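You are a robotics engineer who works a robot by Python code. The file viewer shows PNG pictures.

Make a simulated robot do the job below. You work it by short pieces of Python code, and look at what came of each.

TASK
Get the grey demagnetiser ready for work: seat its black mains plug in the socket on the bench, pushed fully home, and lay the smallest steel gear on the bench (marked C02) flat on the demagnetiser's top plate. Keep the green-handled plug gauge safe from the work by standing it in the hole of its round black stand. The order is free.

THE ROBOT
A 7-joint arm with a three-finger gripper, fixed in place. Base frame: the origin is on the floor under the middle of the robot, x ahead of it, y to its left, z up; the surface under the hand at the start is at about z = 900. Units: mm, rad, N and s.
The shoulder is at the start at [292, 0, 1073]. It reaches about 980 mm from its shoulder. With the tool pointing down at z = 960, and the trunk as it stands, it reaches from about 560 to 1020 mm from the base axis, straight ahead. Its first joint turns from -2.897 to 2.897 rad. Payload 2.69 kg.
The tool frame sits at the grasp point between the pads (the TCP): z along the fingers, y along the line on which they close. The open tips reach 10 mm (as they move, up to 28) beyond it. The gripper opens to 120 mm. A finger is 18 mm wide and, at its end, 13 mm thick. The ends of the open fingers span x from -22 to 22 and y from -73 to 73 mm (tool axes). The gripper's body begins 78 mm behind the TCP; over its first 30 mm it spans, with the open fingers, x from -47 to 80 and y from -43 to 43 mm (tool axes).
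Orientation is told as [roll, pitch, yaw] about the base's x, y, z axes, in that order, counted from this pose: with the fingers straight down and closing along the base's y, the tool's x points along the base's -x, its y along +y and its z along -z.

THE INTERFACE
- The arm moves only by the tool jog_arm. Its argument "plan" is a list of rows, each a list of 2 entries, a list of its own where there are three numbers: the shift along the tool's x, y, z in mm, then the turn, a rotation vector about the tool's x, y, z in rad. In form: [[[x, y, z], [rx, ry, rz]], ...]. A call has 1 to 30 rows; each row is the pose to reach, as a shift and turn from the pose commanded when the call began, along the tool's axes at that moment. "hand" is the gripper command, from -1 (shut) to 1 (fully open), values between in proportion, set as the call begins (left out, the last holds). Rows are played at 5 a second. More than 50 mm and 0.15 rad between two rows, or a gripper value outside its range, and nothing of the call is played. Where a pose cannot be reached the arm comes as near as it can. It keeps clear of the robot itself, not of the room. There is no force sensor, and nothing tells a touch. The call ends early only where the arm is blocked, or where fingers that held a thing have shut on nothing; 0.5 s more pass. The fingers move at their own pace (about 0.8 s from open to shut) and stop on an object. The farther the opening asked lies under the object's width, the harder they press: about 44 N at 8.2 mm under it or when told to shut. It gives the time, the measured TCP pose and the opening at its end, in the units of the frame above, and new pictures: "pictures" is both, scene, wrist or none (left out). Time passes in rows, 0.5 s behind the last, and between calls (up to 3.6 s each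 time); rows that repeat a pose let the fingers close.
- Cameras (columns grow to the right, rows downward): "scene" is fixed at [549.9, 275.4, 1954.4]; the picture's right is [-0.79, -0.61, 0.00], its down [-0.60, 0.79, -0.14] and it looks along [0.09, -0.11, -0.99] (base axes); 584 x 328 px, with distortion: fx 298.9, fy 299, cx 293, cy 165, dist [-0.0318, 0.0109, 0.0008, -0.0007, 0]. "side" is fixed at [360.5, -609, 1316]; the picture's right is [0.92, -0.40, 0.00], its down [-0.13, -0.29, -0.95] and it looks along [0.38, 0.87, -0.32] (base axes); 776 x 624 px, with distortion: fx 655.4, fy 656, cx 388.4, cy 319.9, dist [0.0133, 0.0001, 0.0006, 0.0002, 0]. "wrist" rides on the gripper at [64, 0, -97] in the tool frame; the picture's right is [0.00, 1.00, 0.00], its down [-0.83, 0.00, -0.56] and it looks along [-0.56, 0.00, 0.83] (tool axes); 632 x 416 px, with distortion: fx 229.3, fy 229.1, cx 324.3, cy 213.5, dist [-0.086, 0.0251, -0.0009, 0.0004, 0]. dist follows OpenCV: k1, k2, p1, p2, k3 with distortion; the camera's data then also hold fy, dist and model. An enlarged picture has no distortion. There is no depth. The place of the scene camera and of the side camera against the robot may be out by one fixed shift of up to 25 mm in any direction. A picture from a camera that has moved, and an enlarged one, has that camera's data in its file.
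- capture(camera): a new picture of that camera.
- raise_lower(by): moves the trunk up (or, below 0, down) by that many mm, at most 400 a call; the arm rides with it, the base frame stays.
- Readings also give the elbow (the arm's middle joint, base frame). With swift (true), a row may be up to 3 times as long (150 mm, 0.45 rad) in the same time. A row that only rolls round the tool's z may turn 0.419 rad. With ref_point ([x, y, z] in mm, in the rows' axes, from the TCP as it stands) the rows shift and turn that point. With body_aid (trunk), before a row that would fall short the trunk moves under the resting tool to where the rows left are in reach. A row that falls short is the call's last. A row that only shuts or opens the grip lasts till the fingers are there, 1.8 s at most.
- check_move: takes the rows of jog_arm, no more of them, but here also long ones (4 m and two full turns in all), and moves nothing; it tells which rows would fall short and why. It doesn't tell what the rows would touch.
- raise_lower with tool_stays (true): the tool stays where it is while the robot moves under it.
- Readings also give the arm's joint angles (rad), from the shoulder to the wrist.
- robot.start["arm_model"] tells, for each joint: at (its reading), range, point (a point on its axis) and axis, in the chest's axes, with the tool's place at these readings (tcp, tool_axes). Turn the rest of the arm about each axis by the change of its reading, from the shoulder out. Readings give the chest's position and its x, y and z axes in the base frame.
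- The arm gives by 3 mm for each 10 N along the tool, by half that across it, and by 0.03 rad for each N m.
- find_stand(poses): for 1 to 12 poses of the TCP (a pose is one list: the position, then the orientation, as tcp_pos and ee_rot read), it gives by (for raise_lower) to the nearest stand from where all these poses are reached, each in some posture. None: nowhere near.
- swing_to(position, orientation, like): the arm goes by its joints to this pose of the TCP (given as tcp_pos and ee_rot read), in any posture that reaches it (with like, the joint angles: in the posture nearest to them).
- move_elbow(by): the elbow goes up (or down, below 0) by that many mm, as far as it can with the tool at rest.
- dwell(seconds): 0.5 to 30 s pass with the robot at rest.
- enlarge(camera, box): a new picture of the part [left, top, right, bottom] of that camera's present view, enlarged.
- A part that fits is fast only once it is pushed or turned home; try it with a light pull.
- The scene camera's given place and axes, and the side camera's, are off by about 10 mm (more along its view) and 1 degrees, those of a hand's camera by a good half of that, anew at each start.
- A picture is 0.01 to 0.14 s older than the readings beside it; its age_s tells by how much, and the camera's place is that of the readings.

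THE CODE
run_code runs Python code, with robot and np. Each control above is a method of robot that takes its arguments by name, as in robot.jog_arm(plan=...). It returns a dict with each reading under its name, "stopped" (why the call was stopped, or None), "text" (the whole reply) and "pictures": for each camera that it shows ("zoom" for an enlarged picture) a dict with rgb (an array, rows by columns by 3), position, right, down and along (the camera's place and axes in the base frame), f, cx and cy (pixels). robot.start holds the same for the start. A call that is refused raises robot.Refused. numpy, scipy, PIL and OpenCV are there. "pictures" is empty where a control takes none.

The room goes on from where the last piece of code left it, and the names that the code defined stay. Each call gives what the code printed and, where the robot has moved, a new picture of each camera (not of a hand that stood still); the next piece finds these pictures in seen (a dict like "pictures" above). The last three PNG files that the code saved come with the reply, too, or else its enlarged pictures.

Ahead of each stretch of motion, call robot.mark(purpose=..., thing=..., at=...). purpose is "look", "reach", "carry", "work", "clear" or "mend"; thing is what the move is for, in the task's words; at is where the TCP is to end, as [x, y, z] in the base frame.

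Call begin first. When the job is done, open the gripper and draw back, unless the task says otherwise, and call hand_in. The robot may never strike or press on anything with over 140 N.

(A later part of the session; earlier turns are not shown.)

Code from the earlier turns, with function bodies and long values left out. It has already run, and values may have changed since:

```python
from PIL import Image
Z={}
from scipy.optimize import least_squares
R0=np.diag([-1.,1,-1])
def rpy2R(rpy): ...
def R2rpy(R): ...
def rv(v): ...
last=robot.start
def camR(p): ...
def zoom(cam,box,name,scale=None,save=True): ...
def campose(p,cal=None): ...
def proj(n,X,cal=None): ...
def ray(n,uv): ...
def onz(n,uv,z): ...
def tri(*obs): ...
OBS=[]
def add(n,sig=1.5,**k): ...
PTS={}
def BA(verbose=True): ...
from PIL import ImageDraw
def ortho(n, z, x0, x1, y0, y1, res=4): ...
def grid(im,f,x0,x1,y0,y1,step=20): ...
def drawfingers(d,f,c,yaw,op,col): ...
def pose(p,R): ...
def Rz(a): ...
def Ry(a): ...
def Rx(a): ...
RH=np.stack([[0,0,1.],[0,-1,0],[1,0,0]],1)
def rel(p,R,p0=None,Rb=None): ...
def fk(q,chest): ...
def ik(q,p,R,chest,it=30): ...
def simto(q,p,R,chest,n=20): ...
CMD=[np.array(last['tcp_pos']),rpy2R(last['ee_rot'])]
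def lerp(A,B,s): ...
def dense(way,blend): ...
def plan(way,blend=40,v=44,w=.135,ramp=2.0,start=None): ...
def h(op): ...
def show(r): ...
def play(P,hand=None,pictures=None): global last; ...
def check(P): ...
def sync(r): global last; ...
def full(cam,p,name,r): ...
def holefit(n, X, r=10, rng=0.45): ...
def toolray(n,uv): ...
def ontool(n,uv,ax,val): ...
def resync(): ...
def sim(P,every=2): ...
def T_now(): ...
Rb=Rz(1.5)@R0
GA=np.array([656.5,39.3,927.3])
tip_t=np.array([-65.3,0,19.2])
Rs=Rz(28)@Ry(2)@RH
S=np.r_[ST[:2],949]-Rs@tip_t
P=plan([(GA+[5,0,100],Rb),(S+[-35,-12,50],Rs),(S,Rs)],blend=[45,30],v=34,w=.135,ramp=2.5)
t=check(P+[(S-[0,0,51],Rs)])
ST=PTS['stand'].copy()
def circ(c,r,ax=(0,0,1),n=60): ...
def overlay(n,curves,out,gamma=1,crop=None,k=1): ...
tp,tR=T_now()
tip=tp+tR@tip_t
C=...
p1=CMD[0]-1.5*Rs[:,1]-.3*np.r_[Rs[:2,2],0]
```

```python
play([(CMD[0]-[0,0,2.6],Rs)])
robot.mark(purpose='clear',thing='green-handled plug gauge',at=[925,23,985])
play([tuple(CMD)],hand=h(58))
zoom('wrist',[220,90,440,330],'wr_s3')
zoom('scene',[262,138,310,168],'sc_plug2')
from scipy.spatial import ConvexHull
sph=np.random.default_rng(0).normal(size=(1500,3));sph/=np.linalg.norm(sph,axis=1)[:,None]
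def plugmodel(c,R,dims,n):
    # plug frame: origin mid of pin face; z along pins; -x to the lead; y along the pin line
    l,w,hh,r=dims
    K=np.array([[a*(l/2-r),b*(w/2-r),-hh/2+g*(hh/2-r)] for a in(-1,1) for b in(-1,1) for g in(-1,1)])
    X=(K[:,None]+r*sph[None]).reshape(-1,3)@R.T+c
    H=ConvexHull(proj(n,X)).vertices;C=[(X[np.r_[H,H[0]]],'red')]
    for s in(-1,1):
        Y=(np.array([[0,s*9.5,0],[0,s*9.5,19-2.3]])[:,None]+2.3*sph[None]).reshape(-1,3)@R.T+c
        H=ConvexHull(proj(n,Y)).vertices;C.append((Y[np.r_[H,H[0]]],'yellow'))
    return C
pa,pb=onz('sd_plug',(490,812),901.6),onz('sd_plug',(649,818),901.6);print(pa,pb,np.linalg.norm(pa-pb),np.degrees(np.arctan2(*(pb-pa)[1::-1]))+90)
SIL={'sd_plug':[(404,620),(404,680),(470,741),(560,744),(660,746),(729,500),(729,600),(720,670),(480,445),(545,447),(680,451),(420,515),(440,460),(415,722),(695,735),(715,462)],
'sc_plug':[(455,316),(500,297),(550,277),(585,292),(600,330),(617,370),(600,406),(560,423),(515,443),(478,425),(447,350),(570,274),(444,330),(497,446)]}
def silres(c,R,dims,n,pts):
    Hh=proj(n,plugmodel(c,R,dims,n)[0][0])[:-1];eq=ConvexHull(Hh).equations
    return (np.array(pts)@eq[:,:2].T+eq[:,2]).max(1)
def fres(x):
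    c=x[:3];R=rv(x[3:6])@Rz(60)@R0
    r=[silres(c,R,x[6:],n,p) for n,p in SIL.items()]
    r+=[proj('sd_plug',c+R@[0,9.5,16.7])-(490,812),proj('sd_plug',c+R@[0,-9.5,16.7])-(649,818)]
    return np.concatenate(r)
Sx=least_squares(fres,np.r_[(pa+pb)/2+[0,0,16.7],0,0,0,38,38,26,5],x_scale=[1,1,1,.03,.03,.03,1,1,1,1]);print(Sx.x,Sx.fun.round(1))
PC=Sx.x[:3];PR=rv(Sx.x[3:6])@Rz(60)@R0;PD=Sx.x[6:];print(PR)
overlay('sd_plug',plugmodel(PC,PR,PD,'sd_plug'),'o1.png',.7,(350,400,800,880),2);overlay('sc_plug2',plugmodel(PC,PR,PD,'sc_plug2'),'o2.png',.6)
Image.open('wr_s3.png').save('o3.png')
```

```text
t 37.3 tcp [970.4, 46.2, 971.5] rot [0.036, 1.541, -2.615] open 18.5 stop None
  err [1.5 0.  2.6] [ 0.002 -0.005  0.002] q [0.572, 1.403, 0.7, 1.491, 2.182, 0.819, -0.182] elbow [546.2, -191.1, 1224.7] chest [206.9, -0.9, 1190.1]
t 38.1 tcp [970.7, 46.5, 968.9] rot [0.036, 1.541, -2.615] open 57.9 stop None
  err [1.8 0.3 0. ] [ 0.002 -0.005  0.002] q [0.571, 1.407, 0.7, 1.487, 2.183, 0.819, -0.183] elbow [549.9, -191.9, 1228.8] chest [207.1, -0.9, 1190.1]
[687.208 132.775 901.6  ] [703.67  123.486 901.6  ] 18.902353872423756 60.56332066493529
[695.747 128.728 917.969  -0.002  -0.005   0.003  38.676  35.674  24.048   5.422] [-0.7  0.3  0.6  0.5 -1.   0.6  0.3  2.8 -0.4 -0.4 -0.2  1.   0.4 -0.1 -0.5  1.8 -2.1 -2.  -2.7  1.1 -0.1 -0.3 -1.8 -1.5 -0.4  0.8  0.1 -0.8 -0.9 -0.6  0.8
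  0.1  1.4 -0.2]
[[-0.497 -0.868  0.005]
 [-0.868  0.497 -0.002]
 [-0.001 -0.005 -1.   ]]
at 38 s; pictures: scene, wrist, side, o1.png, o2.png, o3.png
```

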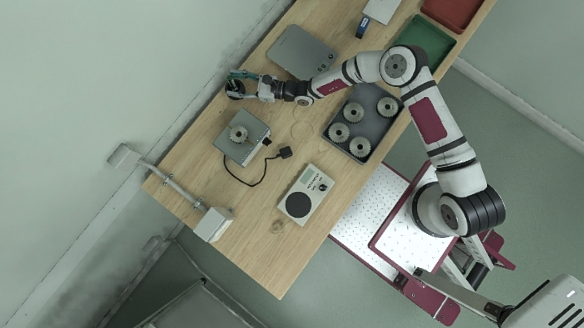

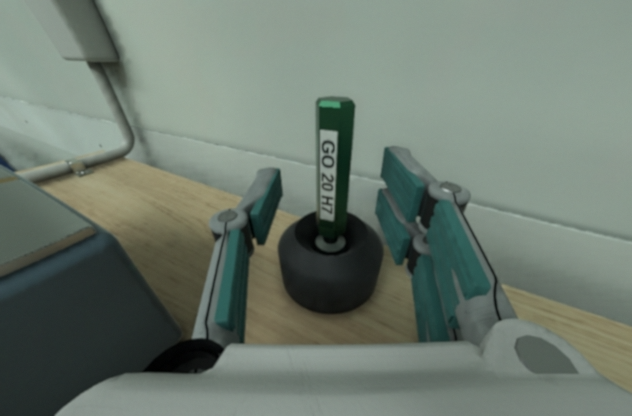

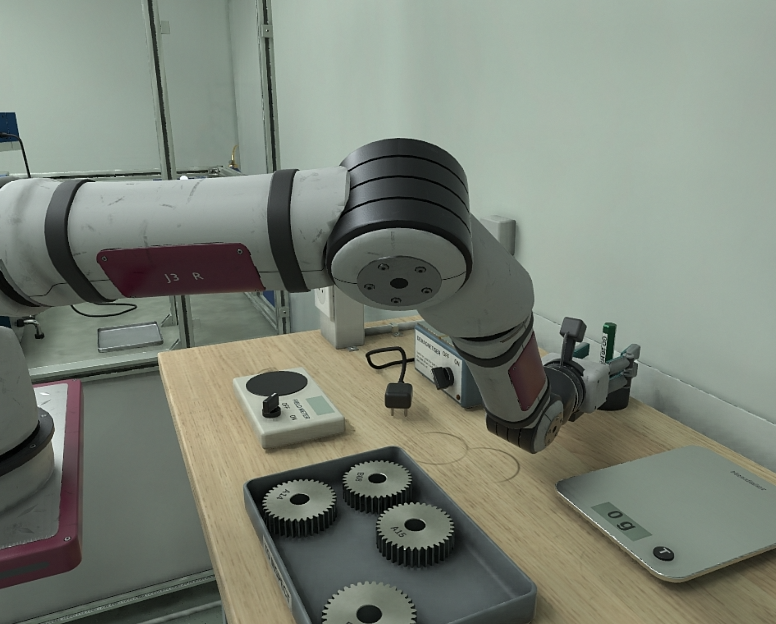

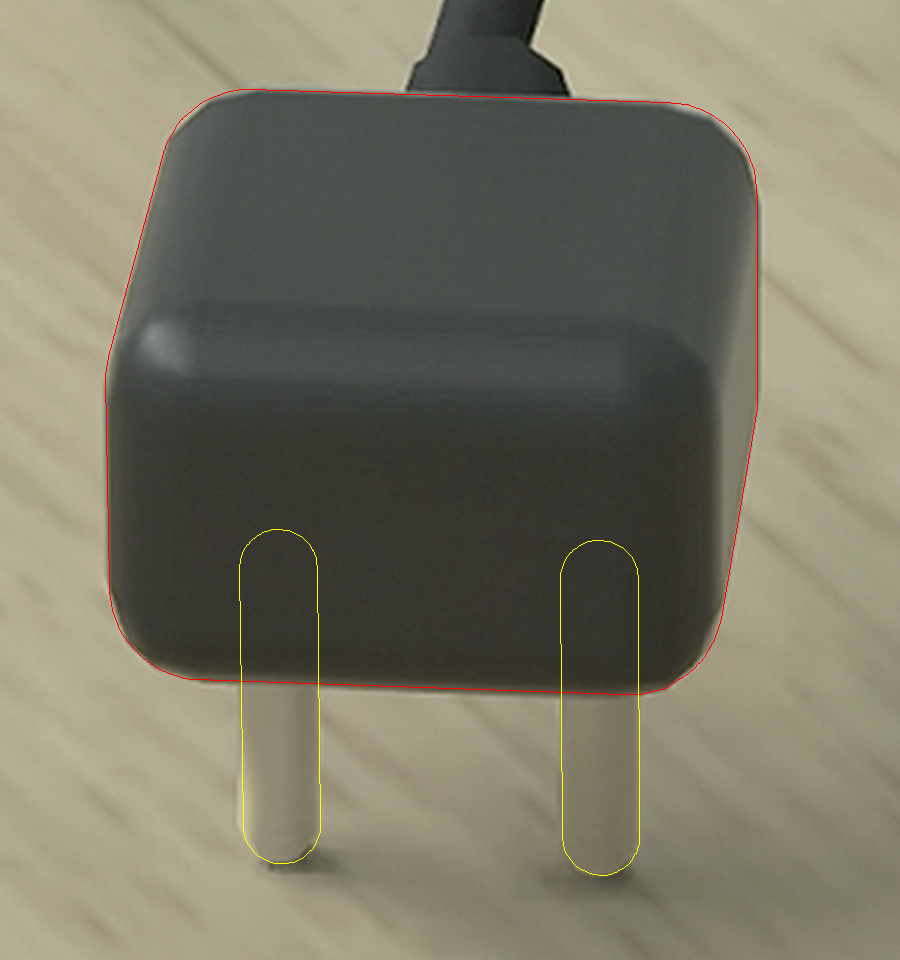

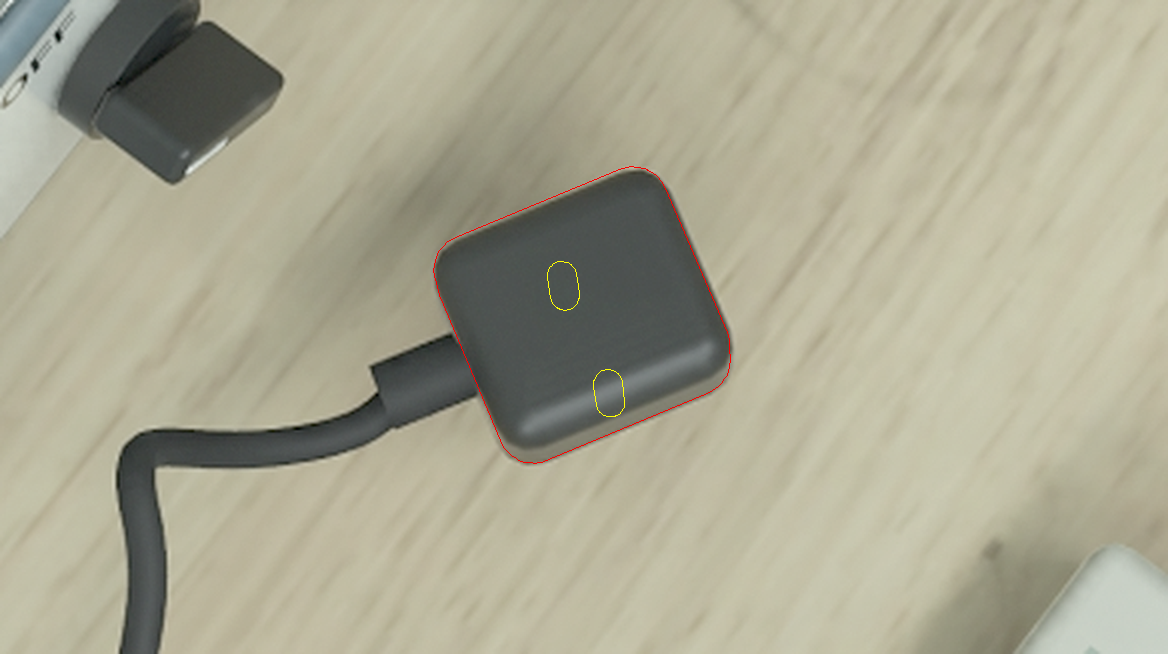

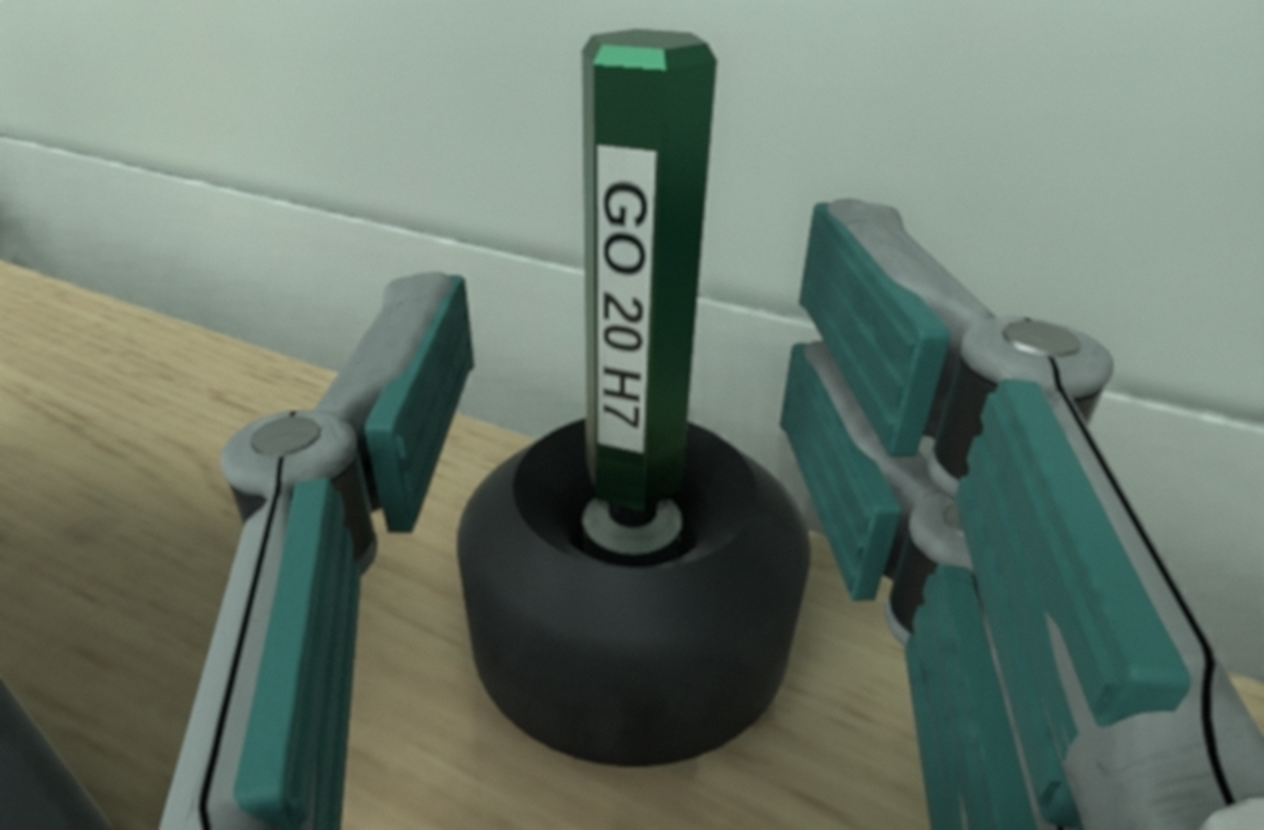

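```python
Rp=Rz(60.3)@R0
GP=np.array([695.7,128.6,949.5])
Rm=lerp((GP,Rs),(GP,Rz(20)@R0),.6)[1]
p0=CMD[0].copy()
P=plan([(p0-62*Rs[:,2]+[0,0,22],Rs),([790,40,1065],Rm),(GP+[0,0,85],Rp),(GP+[0,0,38],Rp)],blend=[22,50,25],v=40,w=.143,ramp=1.5)
t=check(P);sim(P,3)
```

```text
29 rows; would fall short: row 25, 26, 27, 28, 29 (row 25: joint 6, 7 at its end (1 is at the shoulder); short by 3.0 mm and 1.047 rad; another posture of the arm reaches the last pose; with body_aid the robot looks for a place from which the rows are in reach)
0 [958.  40. 974.] z [ 0.88  0.47 -0.03] q [ 0.59  1.39  0.7   1.53  2.19  0.83 -0.2 ] dq 0.05 wrist [750. -70. 982.] elb [ 544. -199. 1234.]
3 [ 895.   21. 1004.] z [ 0.78  0.63 -0.07] q [ 0.7   1.24  0.63  1.69  1.89  0.86 -0.15] dq 0.16 wrist [ 713. -127. 1020.] elb [ 513. -229. 1288.]
6 [ 866.   26. 1021.] z [ 0.57  0.8  -0.18] q [ 0.66  1.13  0.52  1.63  1.47  0.9  -0.02] dq 0.13 wrist [ 732. -163. 1063.] elb [ 510. -212. 1329.]
9 [ 838.   31. 1037.] z [ 0.35  0.87 -0.35] q [0.58 1.02 0.41 1.56 1.14 0.99 0.03] dq 0.1 wrist [ 756. -174. 1120.] elb [ 510. -180. 1368.]
12 [ 810.   38. 1051.] z [ 0.14  0.83 -0.54] q [ 0.48  0.92  0.34  1.51  0.86  1.06 -0.01] dq 0.09 wrist [ 777. -157. 1179.] elb [ 508. -144. 1401.]
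15 [ 783.   51. 1057.] z [-0.03  0.71 -0.71] q [ 0.38  0.84  0.3   1.5   0.62  1.1  -0.12] dq 0.08 wrist [ 790. -115. 1223.] elb [ 505. -109. 1425.]
18 [ 759.   69. 1055.] z [-0.13  0.54 -0.83] q [ 0.28  0.78  0.28  1.52  0.41  1.08 -0.28] dq 0.07 wrist [ 790.  -58. 1251.] elb [ 499.  -75. 1445.]
21 [ 737.   90. 1048.] z [-0.16  0.35 -0.92] q [ 0.18  0.72  0.29  1.59  0.21  1.01 -0.44] dq 0.07 wrist [ 774.    9. 1266.] elb [ 490.  -41. 1463.]
24 [ 715.  111. 1041.] z [-0.1   0.15 -0.98] q [ 0.06  0.65  0.28  1.71 -0.01  0.88 -0.57] dq 0.07 wrist [ 739.   76. 1272.] elb [ 472.   -6. 1483.]
27 [ 696.  129. 1000.] z [ 0.  0. -1.] q [-0.08  0.64  0.24  1.85 -0.23  0.68 -0.6 ] dq 0.09 wrist [ 696.  129. 1236.] elb [ 469.   29. 1483.]
28 [696. 129. 988.] z [ 0.  0. -1.] q [-0.08  0.67  0.23  1.85 -0.23  0.65 -0.6 ] dq 0.03 wrist [ 696.  129. 1223.] elb [ 476.   31. 1477.]
at 38 s; pictures: scene, wrist, side
```

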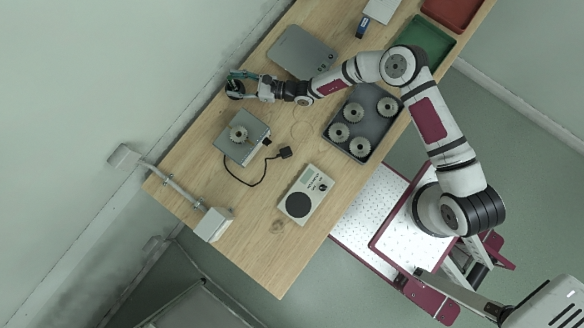

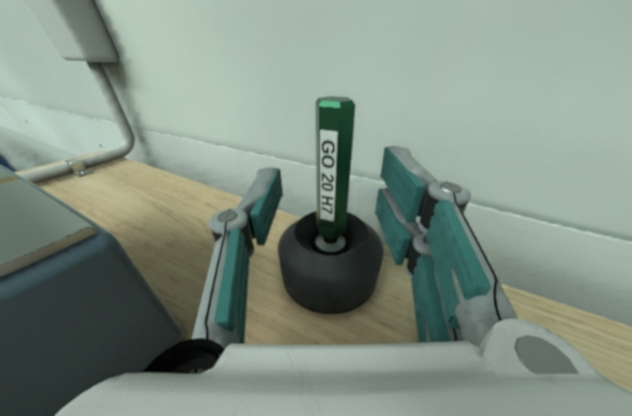

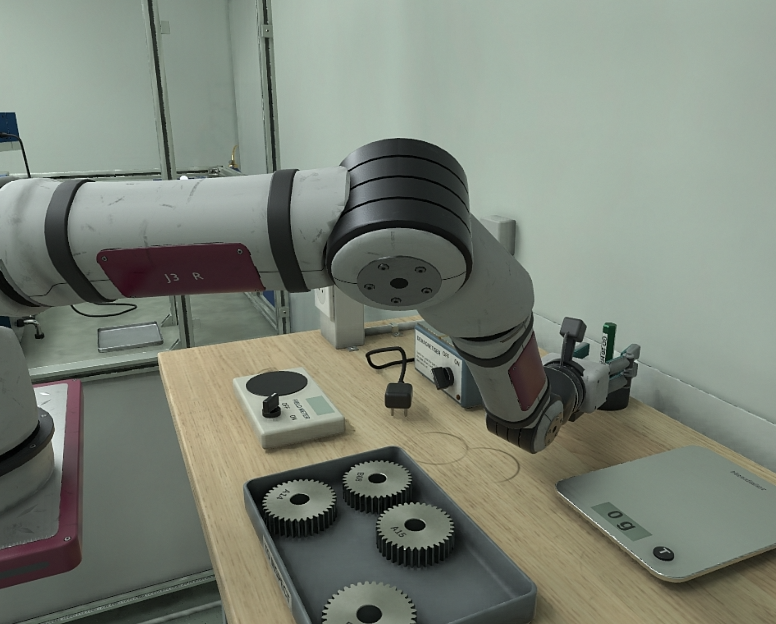

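```python
B=P[6]
P1=plan([(p0-55*Rs[:,2]+[0,0,20],Rs),B],blend=20,v=40,w=.143,ramp=1)
P2=plan([([790,40,1065],Rm),(GP+[0,0,85],Rp),(GP+[0,0,38],Rp)],blend=[50,25],v=40,w=.143,ramp=1.2,start=B)
print(max(np.linalg.norm(rel(p,R,*B)[1]) for p,R in P2),np.linalg.norm(rel(*P2[-1],*B)[1]))
robot.mark(purpose='clear',thing='green-handled plug gauge',at=[float(v) for v in B[0]])
if check(P1).startswith('every') and play(P1):
    robot.mark(purpose='reach',thing='black mains plug',at=[float(v) for v in GP])
    if check(P2).startswith('every'): play(P2)
zoom('wrist',[220,60,440,280],'wr_m1')
zoom('side',[320,270,480,430],'sd_m1')
zoom('side',[550,310,660,420],'sd_st')
```

```text
2.8634139140992185 2.8634139140992185
8 rows; every row is in reach
t 40.3 tcp [865.5, 25.0, 1021.2] rot [1.181, 1.079, -0.964] open 57.9 stop None
  err [-0.9 -0.9  0.5] [0.002 0.002 0.002] q [0.661, 1.124, 0.52, 1.634, 1.471, 0.904, -0.016] elbow [509.0, -209.2, 1329.3] chest [207.0, -1.0, 1190.1]
23 rows; every row is in reach
t 45.5 tcp [695.3, 128.3, 988.1] rot [-0.004, 0.001, 1.057] open 57.9 stop None
  err [-0.4 -0.3  0.6] [-0.003 -0.003  0.005] q [-0.08, 0.658, 0.236, 1.859, -0.243, 0.651, -0.595] elbow [475.4, 31.2, 1478.7] chest [207.7, 1.0, 1191.6]
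at 45 s; pictures: scene, wrist, side, wr_m1.png, sd_m1.png, sd_st.png
```

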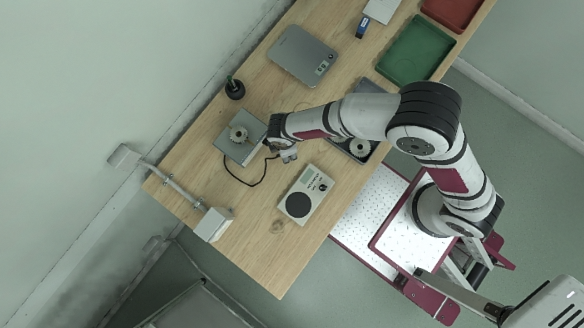

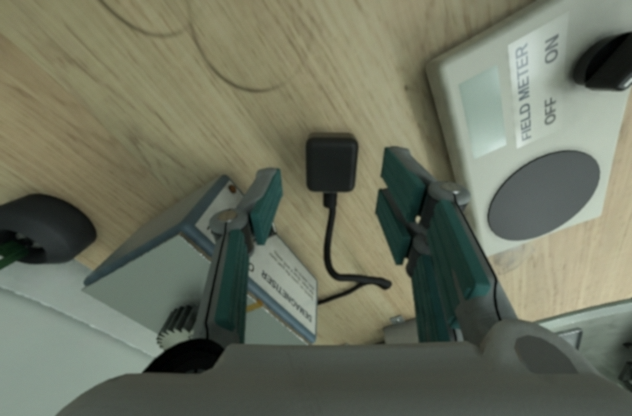

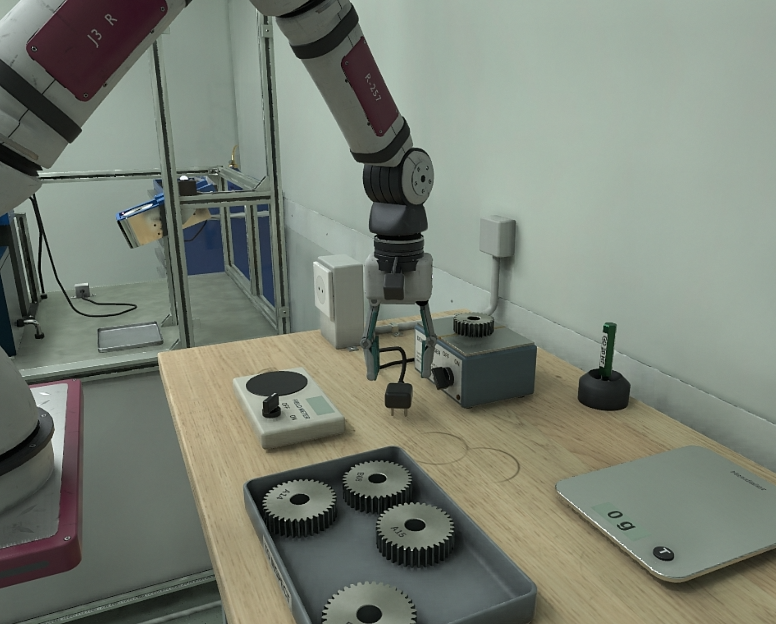

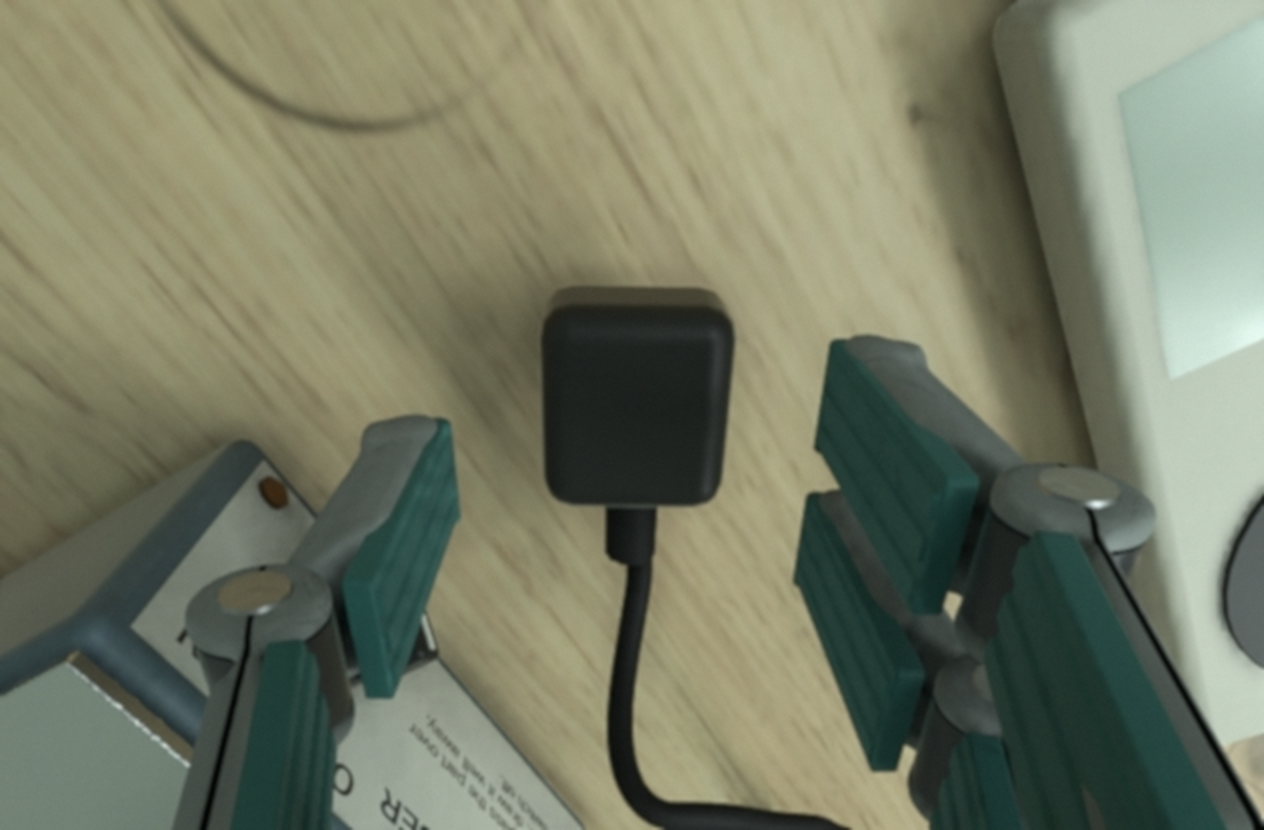

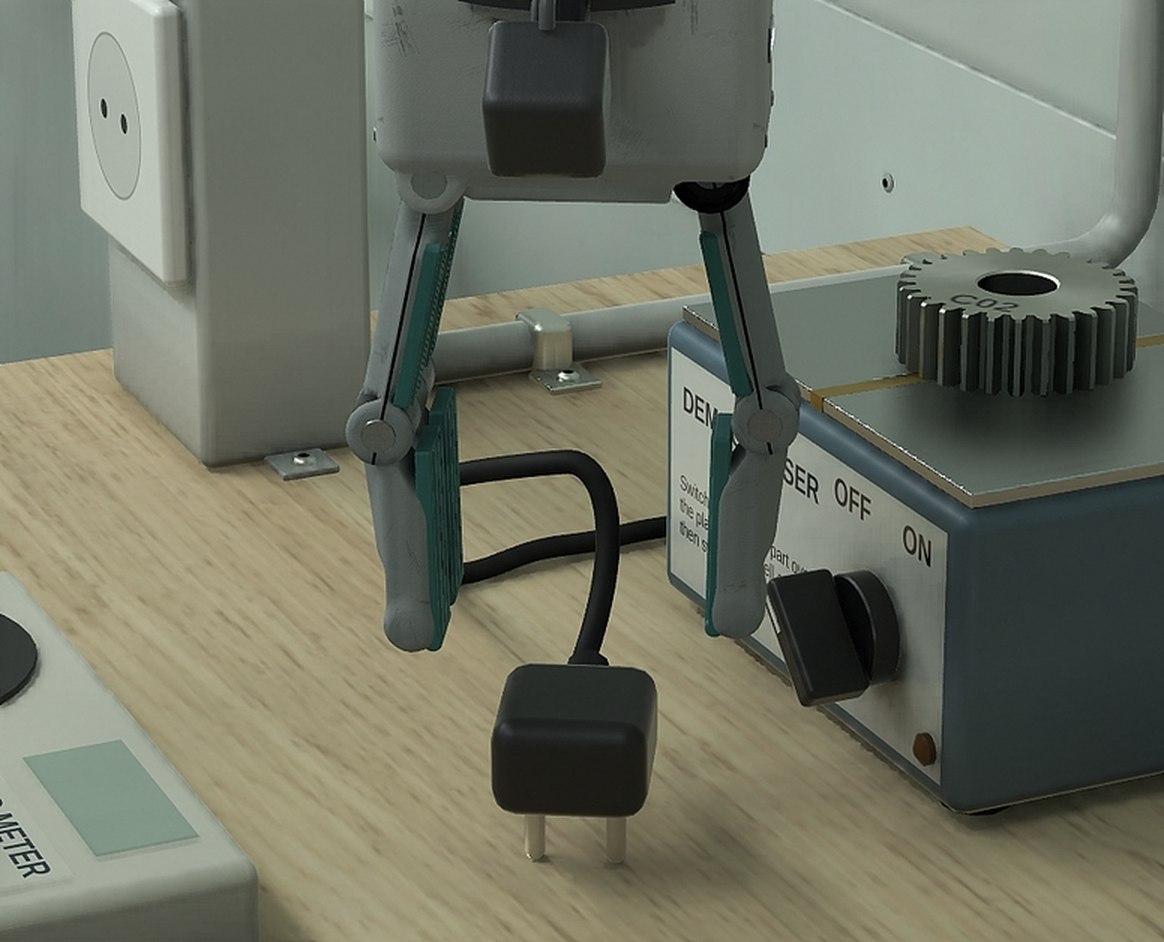

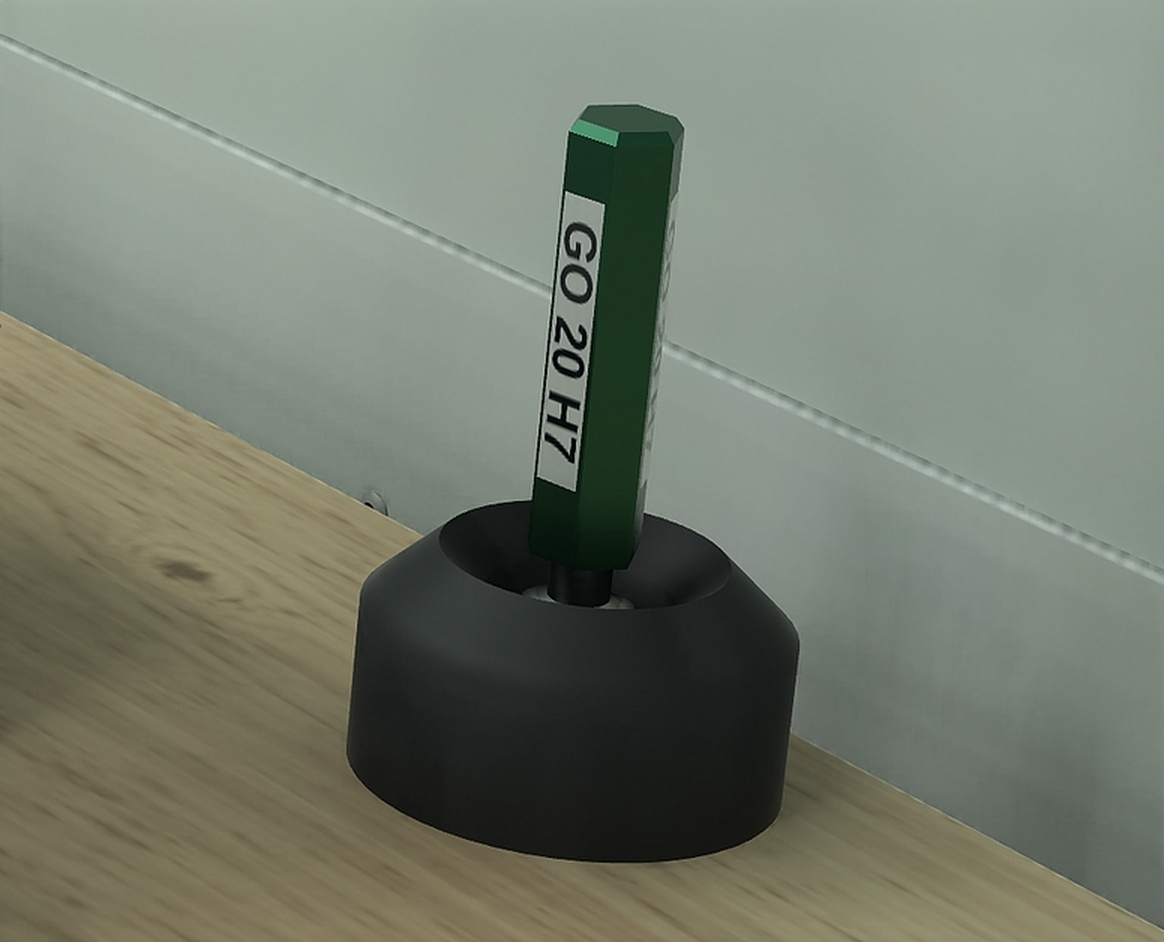

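```python
zoom('scene',[215,145,290,195],'sc_cord')
zoom('side',[305,262,345,322],'sd_sock2')
zoom('scene',[195,203,240,246],'sc_sock2')
```

```text
at 45 s; pictures: sc_cord.png, sd_sock2.png, sc_sock2.png
```

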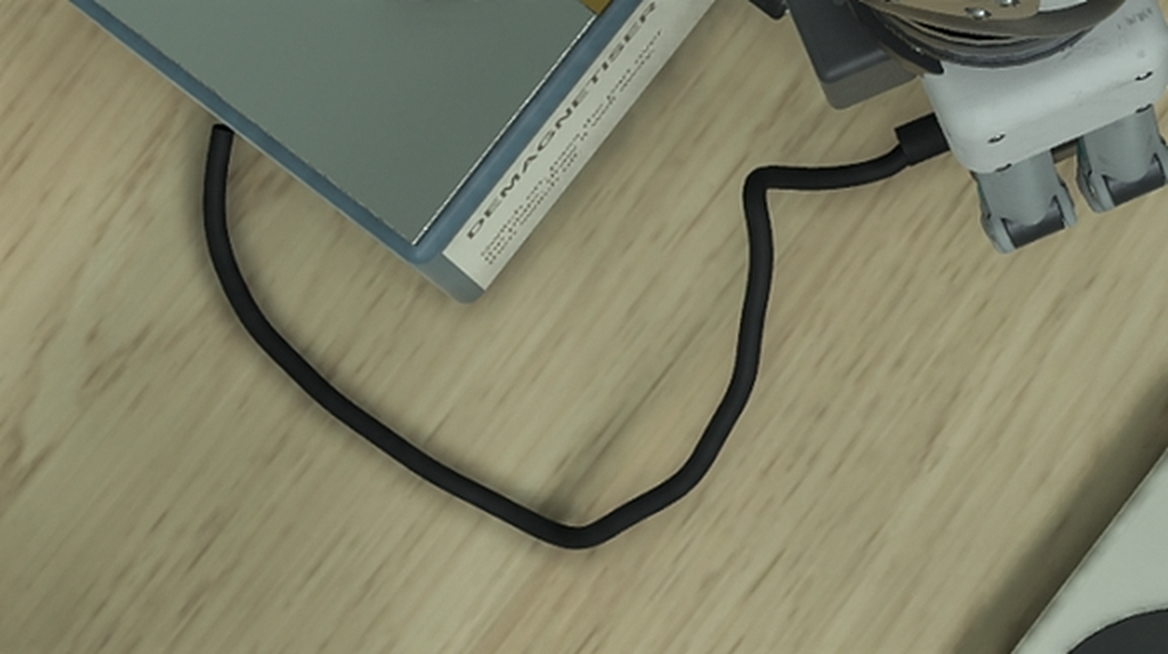

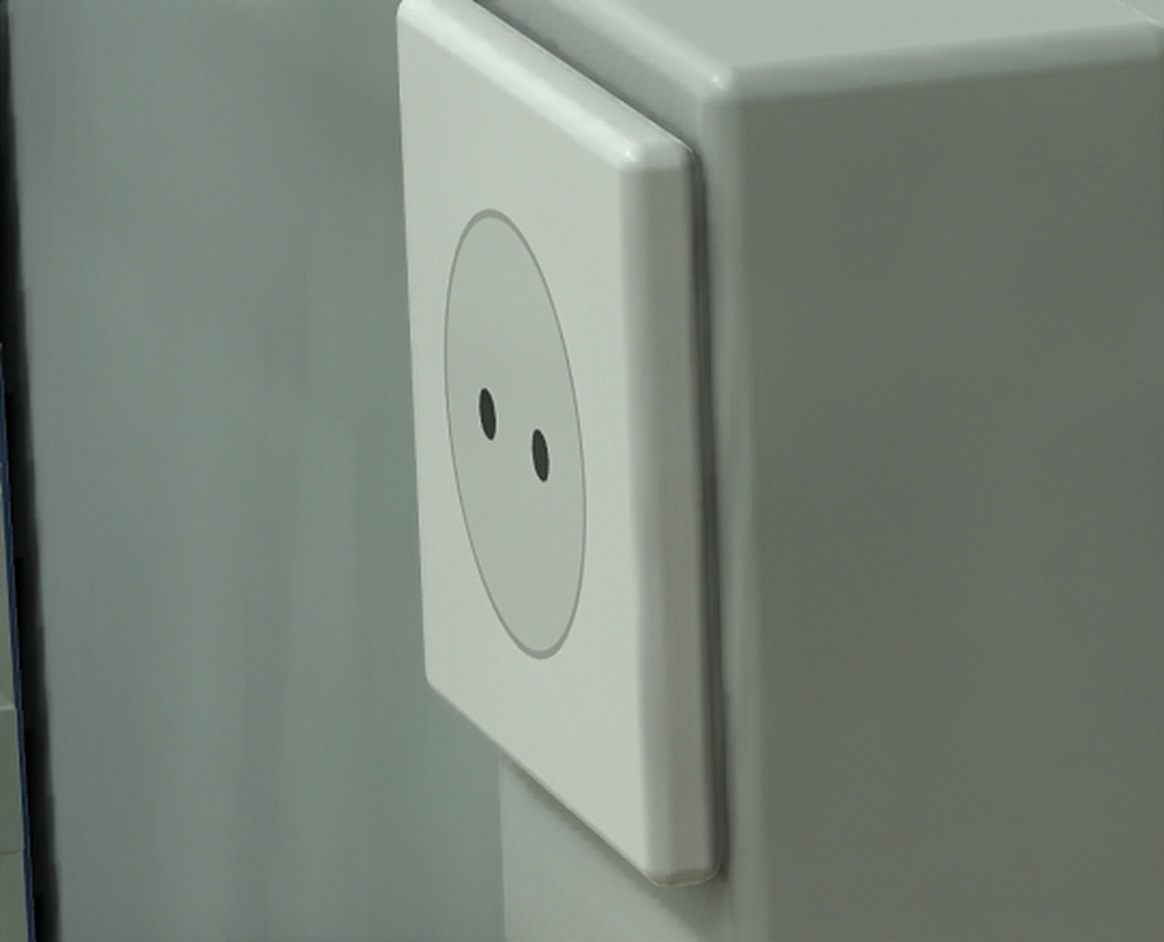

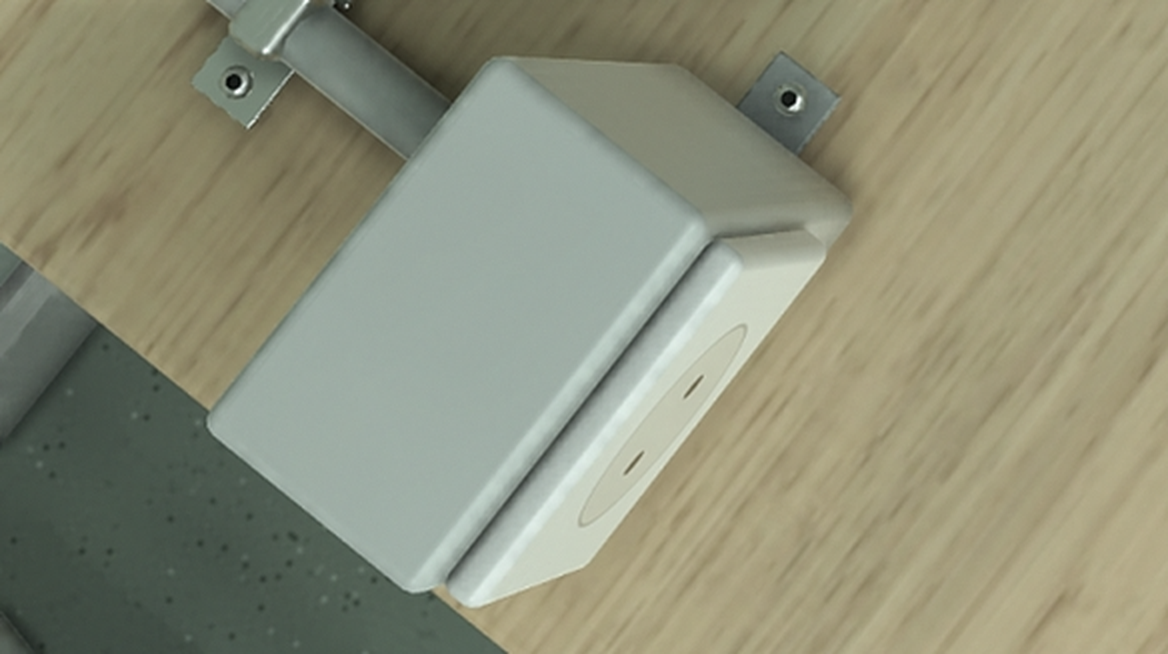

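```python
add('sd_sock2',hf=(487.5,414),hn=(540.5,455));add('sc_sock2',hn=(693.5,387),hf=(634,463.5),s1=(789,98));add('wr_m1',sig=3,knot=(916,114))
BA(False);HC=(PTS['hn']+PTS['hf'])/2;print(HC,PTS['hf']-PTS['hn'])
print('box edge',onz('sc_sock2',(478,70),1044),onz('sc_sock2',(215,408),1044))
k1=tri(('sc_cord',(578,538)),('sd_plug',(325,268)));k2=tri(('sc_cord',(688,480)),('sd_plug',(200,130)));k3=tri(('sc_cord',(757,180)),('sd_plug',(600,65)));print(k1,k2,k3)
C=np.array([onz('sc_cord',(222,128),917),onz('sc_cord',(216,230),910),onz('sc_cord',(260,325),905),onz('sc_cord',(370,425),902),k1[0],k2[0],onz('sc_cord',(745,380),955),k3[0],onz('sc_cord',(850,177),940),onz('sc_cord',(903,152),930)])
print(C.round(),np.linalg.norm(np.diff(C,axis=0),axis=1).sum());ANC=C[0]
play(plan([(GP+[0,0,-.4],Rp)],v=14,ramp=1.5))
if not last['stopped']: play([tuple(CMD)],hand=-1)
zoom('wrist',[250,100,410,260],'wr_m2')
zoom('side',[350,345,450,425],'sd_m2')
```

```text
[691.701 450.458 999.045] [-0.006 19.075 -0.018]
box edge [ 756.695  411.133 1044.   ] [ 755.952  491.673 1044.   ]
(array([725.888, 288.131, 905.396]), [5.12, 5.12]) (array([702.154, 260.323, 940.531]), [0.12, 0.12]) (array([729.678, 191.07 , 969.477]), [0.9, 0.9])
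[[862. 261. 917.]
 [848. 284. 910.]
 [824. 297. 905.]
 [784. 300. 902.]
 [726. 288. 905.]
 [702. 260. 941.]
 [704. 232. 955.]
 [730. 191. 969.]
 [717. 173. 940.]
 [712. 159. 930.]] 342.47281038462063
t 46.8 tcp [695.7, 129.0, 949.5] rot [-0.001, 0.001, 1.055] open 57.9 stop None
  err [0.  0.4 0.4] [-0.001 -0.     0.003] q [-0.099, 0.73, 0.211, 1.864, -0.265, 0.574, -0.574] elbow [494.1, 37.1, 1460.9] chest [207.8, 1.0, 1191.6]
t 47.3 tcp [695.3, 128.7, 949.3] rot [0.001, 0.003, 1.055] open 35.9 stop None
  err [-0.4  0.1  0.2] [-0.002  0.002  0.003] q [-0.098, 0.73, 0.211, 1.864, -0.265, 0.576, -0.576] elbow [494.9, 38.5, 1459.2] chest [207.8, 1.0, 1191.6]
at 47 s; pictures: scene, wrist, side, wr_m2.png, sd_m2.png
```

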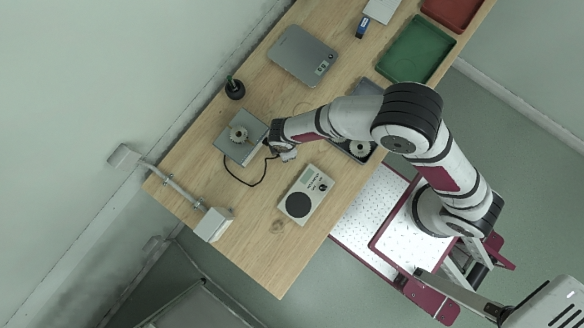

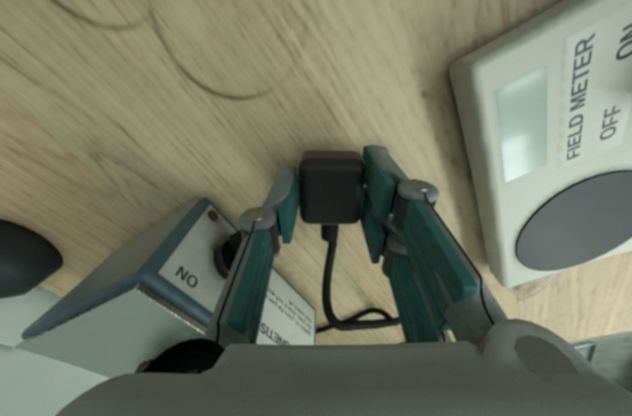

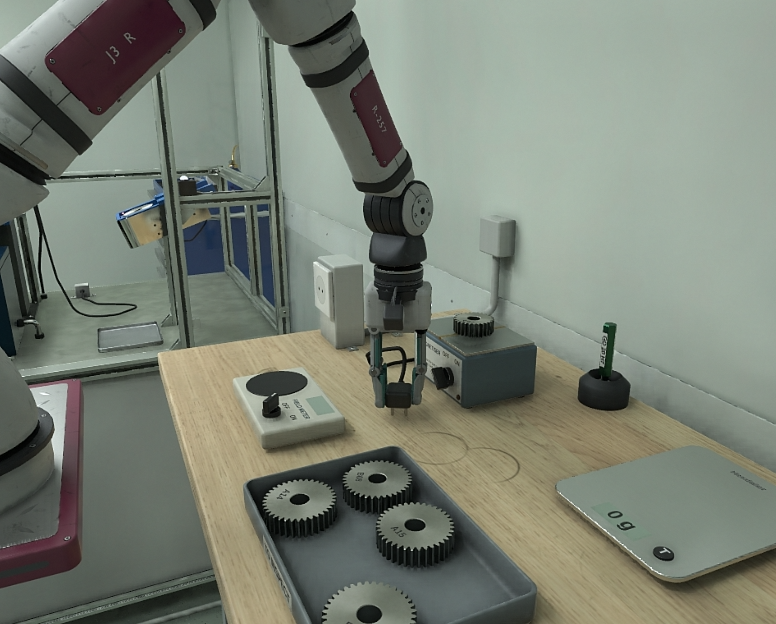

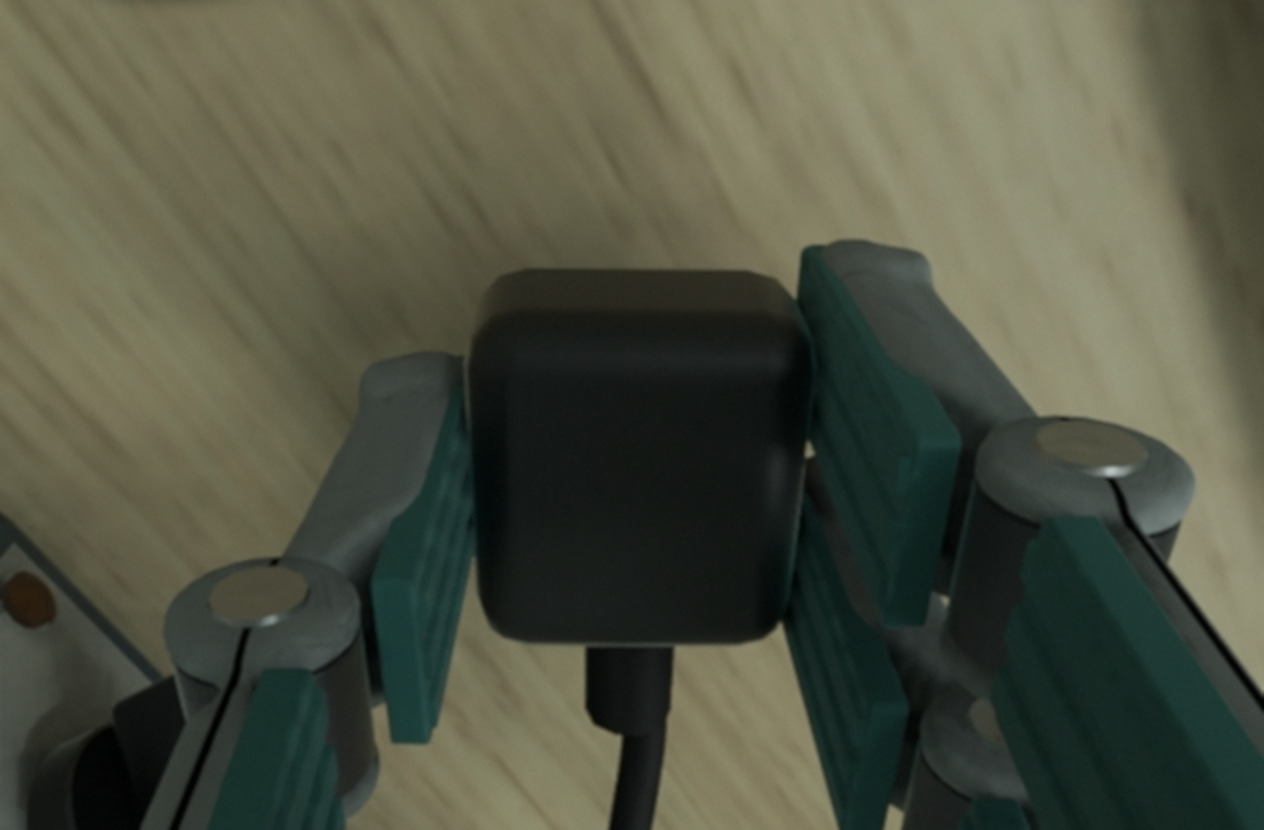

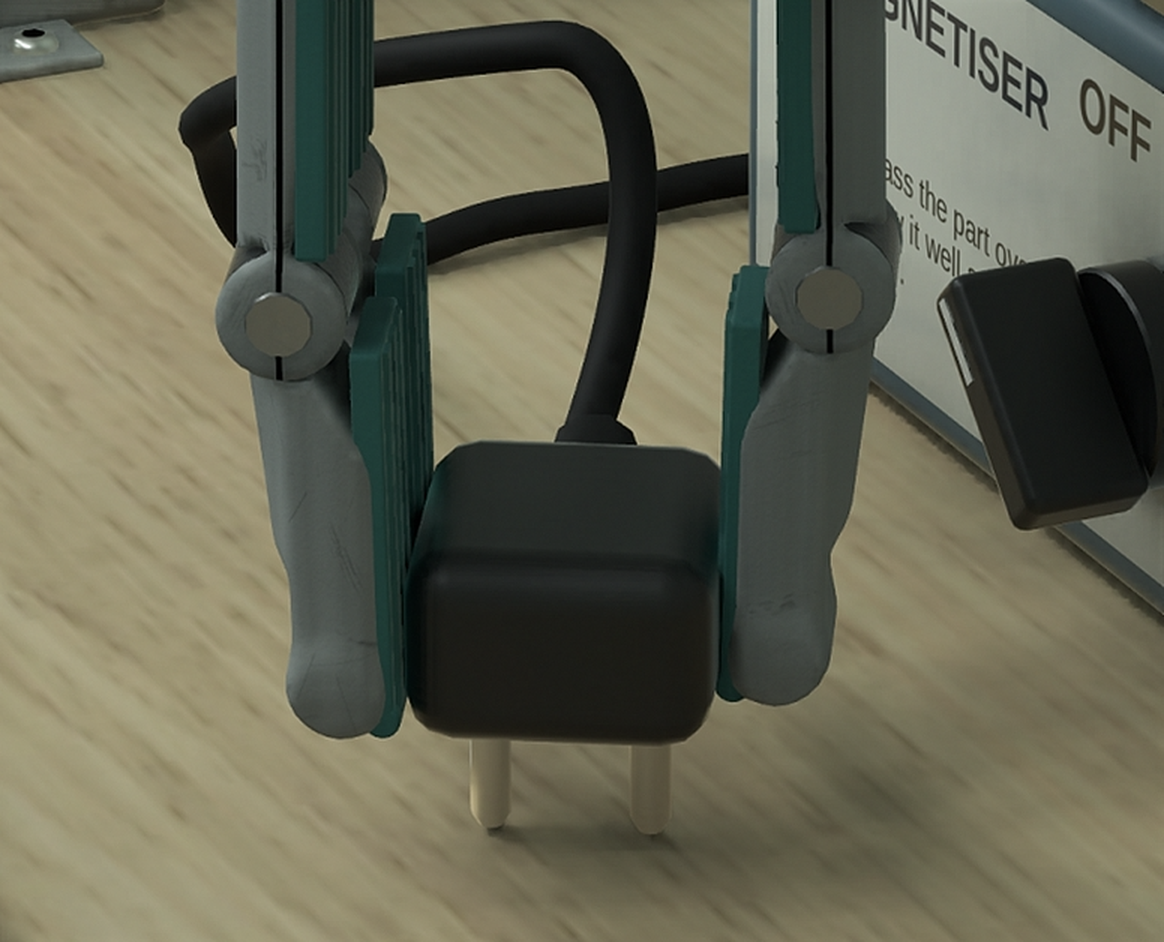

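```python
tp,tR=T_now();pf_t=tR.T@(PC+[0,0,.35]-tp);print(pf_t)
pf_t=np.array([-.2,0,31.0])
PRE=HC-RH@(pf_t+[0,0,19+11]);print(PRE)
Rm=lerp((GP,Rp),(GP,RH),.62)[1]
P=plan([(GP+[-6,4,62],Rp),([640,330,1030],Rm),(PRE+[-4,-10,2],RH),(PRE,RH)],blend=[30,60,6],v=32,w=.13,ramp=2)
t=check(P+[(PRE+[45,0,0],RH)]);sim(P+[(PRE+[30,0,0],RH)],3)
GPts=np.array([[x,y,z] for x in(-22,22) for y in(-35,35) for z in(28,-20)]+[[0,y,50] for y in(-12,12)]+[[x,y,z] for x in(-47,35) for y in(-43,43) for z in(-78,-135,-235,-280)]+[[x,y,z] for x in(60,100) for y in(-15,15) for z in(-85,-130)],float)
BOX={'sock':([691,405,899],[758,497,1046]),'demag':([760,100,899],[900,260,1005]),'meter':([490,100,899],[612,290,960]),'table':([414,-900,800],[1030,560,899])}
def clear(P):
    for k,(a,b) in BOX.items():
        print(k,min(np.linalg.norm(np.maximum(0,np.maximum(np.array(a)-(p+GPts@R.T),(p+GPts@R.T)-np.array(b))),axis=1).min() for p,R in P).round(1),end='; ')
clear(P);print([int(np.linalg.norm(p+R@[-33,0,19]-ANC)) for p,R in P])
```

```text
[-0.338 -0.406 30.979]
[630.701 450.458 999.245]
24 rows; every row is in reach
0 [695. 129. 957.] z [ 0.  0. -1.] q [-0.09  0.72  0.22  1.86 -0.26  0.58 -0.58] dq 0.01 wrist [ 695.  129. 1192.] elb [ 493.   36. 1462.]
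3 [ 683.  158. 1014.] z [ 0.08 -0.12 -0.99] q [-0.26  0.59  0.16  1.89 -0.38  0.67 -0.48] dq 0.12 wrist [ 664.  187. 1247.] elb [ 448.   72. 1497.]
6 [ 671.  208. 1019.] z [ 0.27 -0.31 -0.91] q [-0.61  0.61  0.01  1.92 -0.7   0.7  -0.26] dq 0.11 wrist [ 607.  281. 1233.] elb [ 416.  147. 1494.]
9 [ 658.  257. 1023.] z [ 0.49 -0.43 -0.76] q [-0.88  0.67 -0.09  1.91 -0.98  0.81 -0.1 ] dq 0.09 wrist [ 544.  358. 1203.] elb [ 383.  210. 1476.]
12 [ 647.  306. 1026.] z [ 0.69 -0.45 -0.57] q [-1.09  0.77 -0.14  1.89 -1.2   0.95 -0.03] dq 0.07 wrist [ 484.  411. 1160.] elb [ 351.  264. 1448.]
15 [ 638.  354. 1022.] z [ 0.86 -0.37 -0.36] q [-1.24  0.89 -0.19  1.87 -1.4   1.08 -0.03] dq 0.07 wrist [ 436.  440. 1106.] elb [ 321.  310. 1410.]
18 [ 632.  399. 1012.] z [ 0.97 -0.21 -0.15] q [-1.35  1.03 -0.25  1.85 -1.61  1.18 -0.06] dq 0.07 wrist [ 404.  448. 1048.] elb [ 293.  346. 1364.]
21 [ 628.  443. 1001.] z [ 1. -0. -0.] q [-1.43  1.15 -0.32  1.82 -1.8   1.24 -0.12] dq 0.05 wrist [ 393.  444. 1001.] elb [ 271.  368. 1320.]
23 [661. 450. 999.] z [1. 0. 0.] q [-1.38  1.17 -0.34  1.74 -1.83  1.2  -0.14] dq 0.04 wrist [425. 450. 999.] elb [ 290.  368. 1311.]
sock 9.4; demag 23.7; meter 32.5; table 7.8; [184, 189, 195, 195, 195, 195, 197, 200, 204, 209, 214, 221, 227, 233, 239, 245, 251, 258, 264, 271, 279, 286, 288]
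at 47 s; pictures: scene, wrist, side
```

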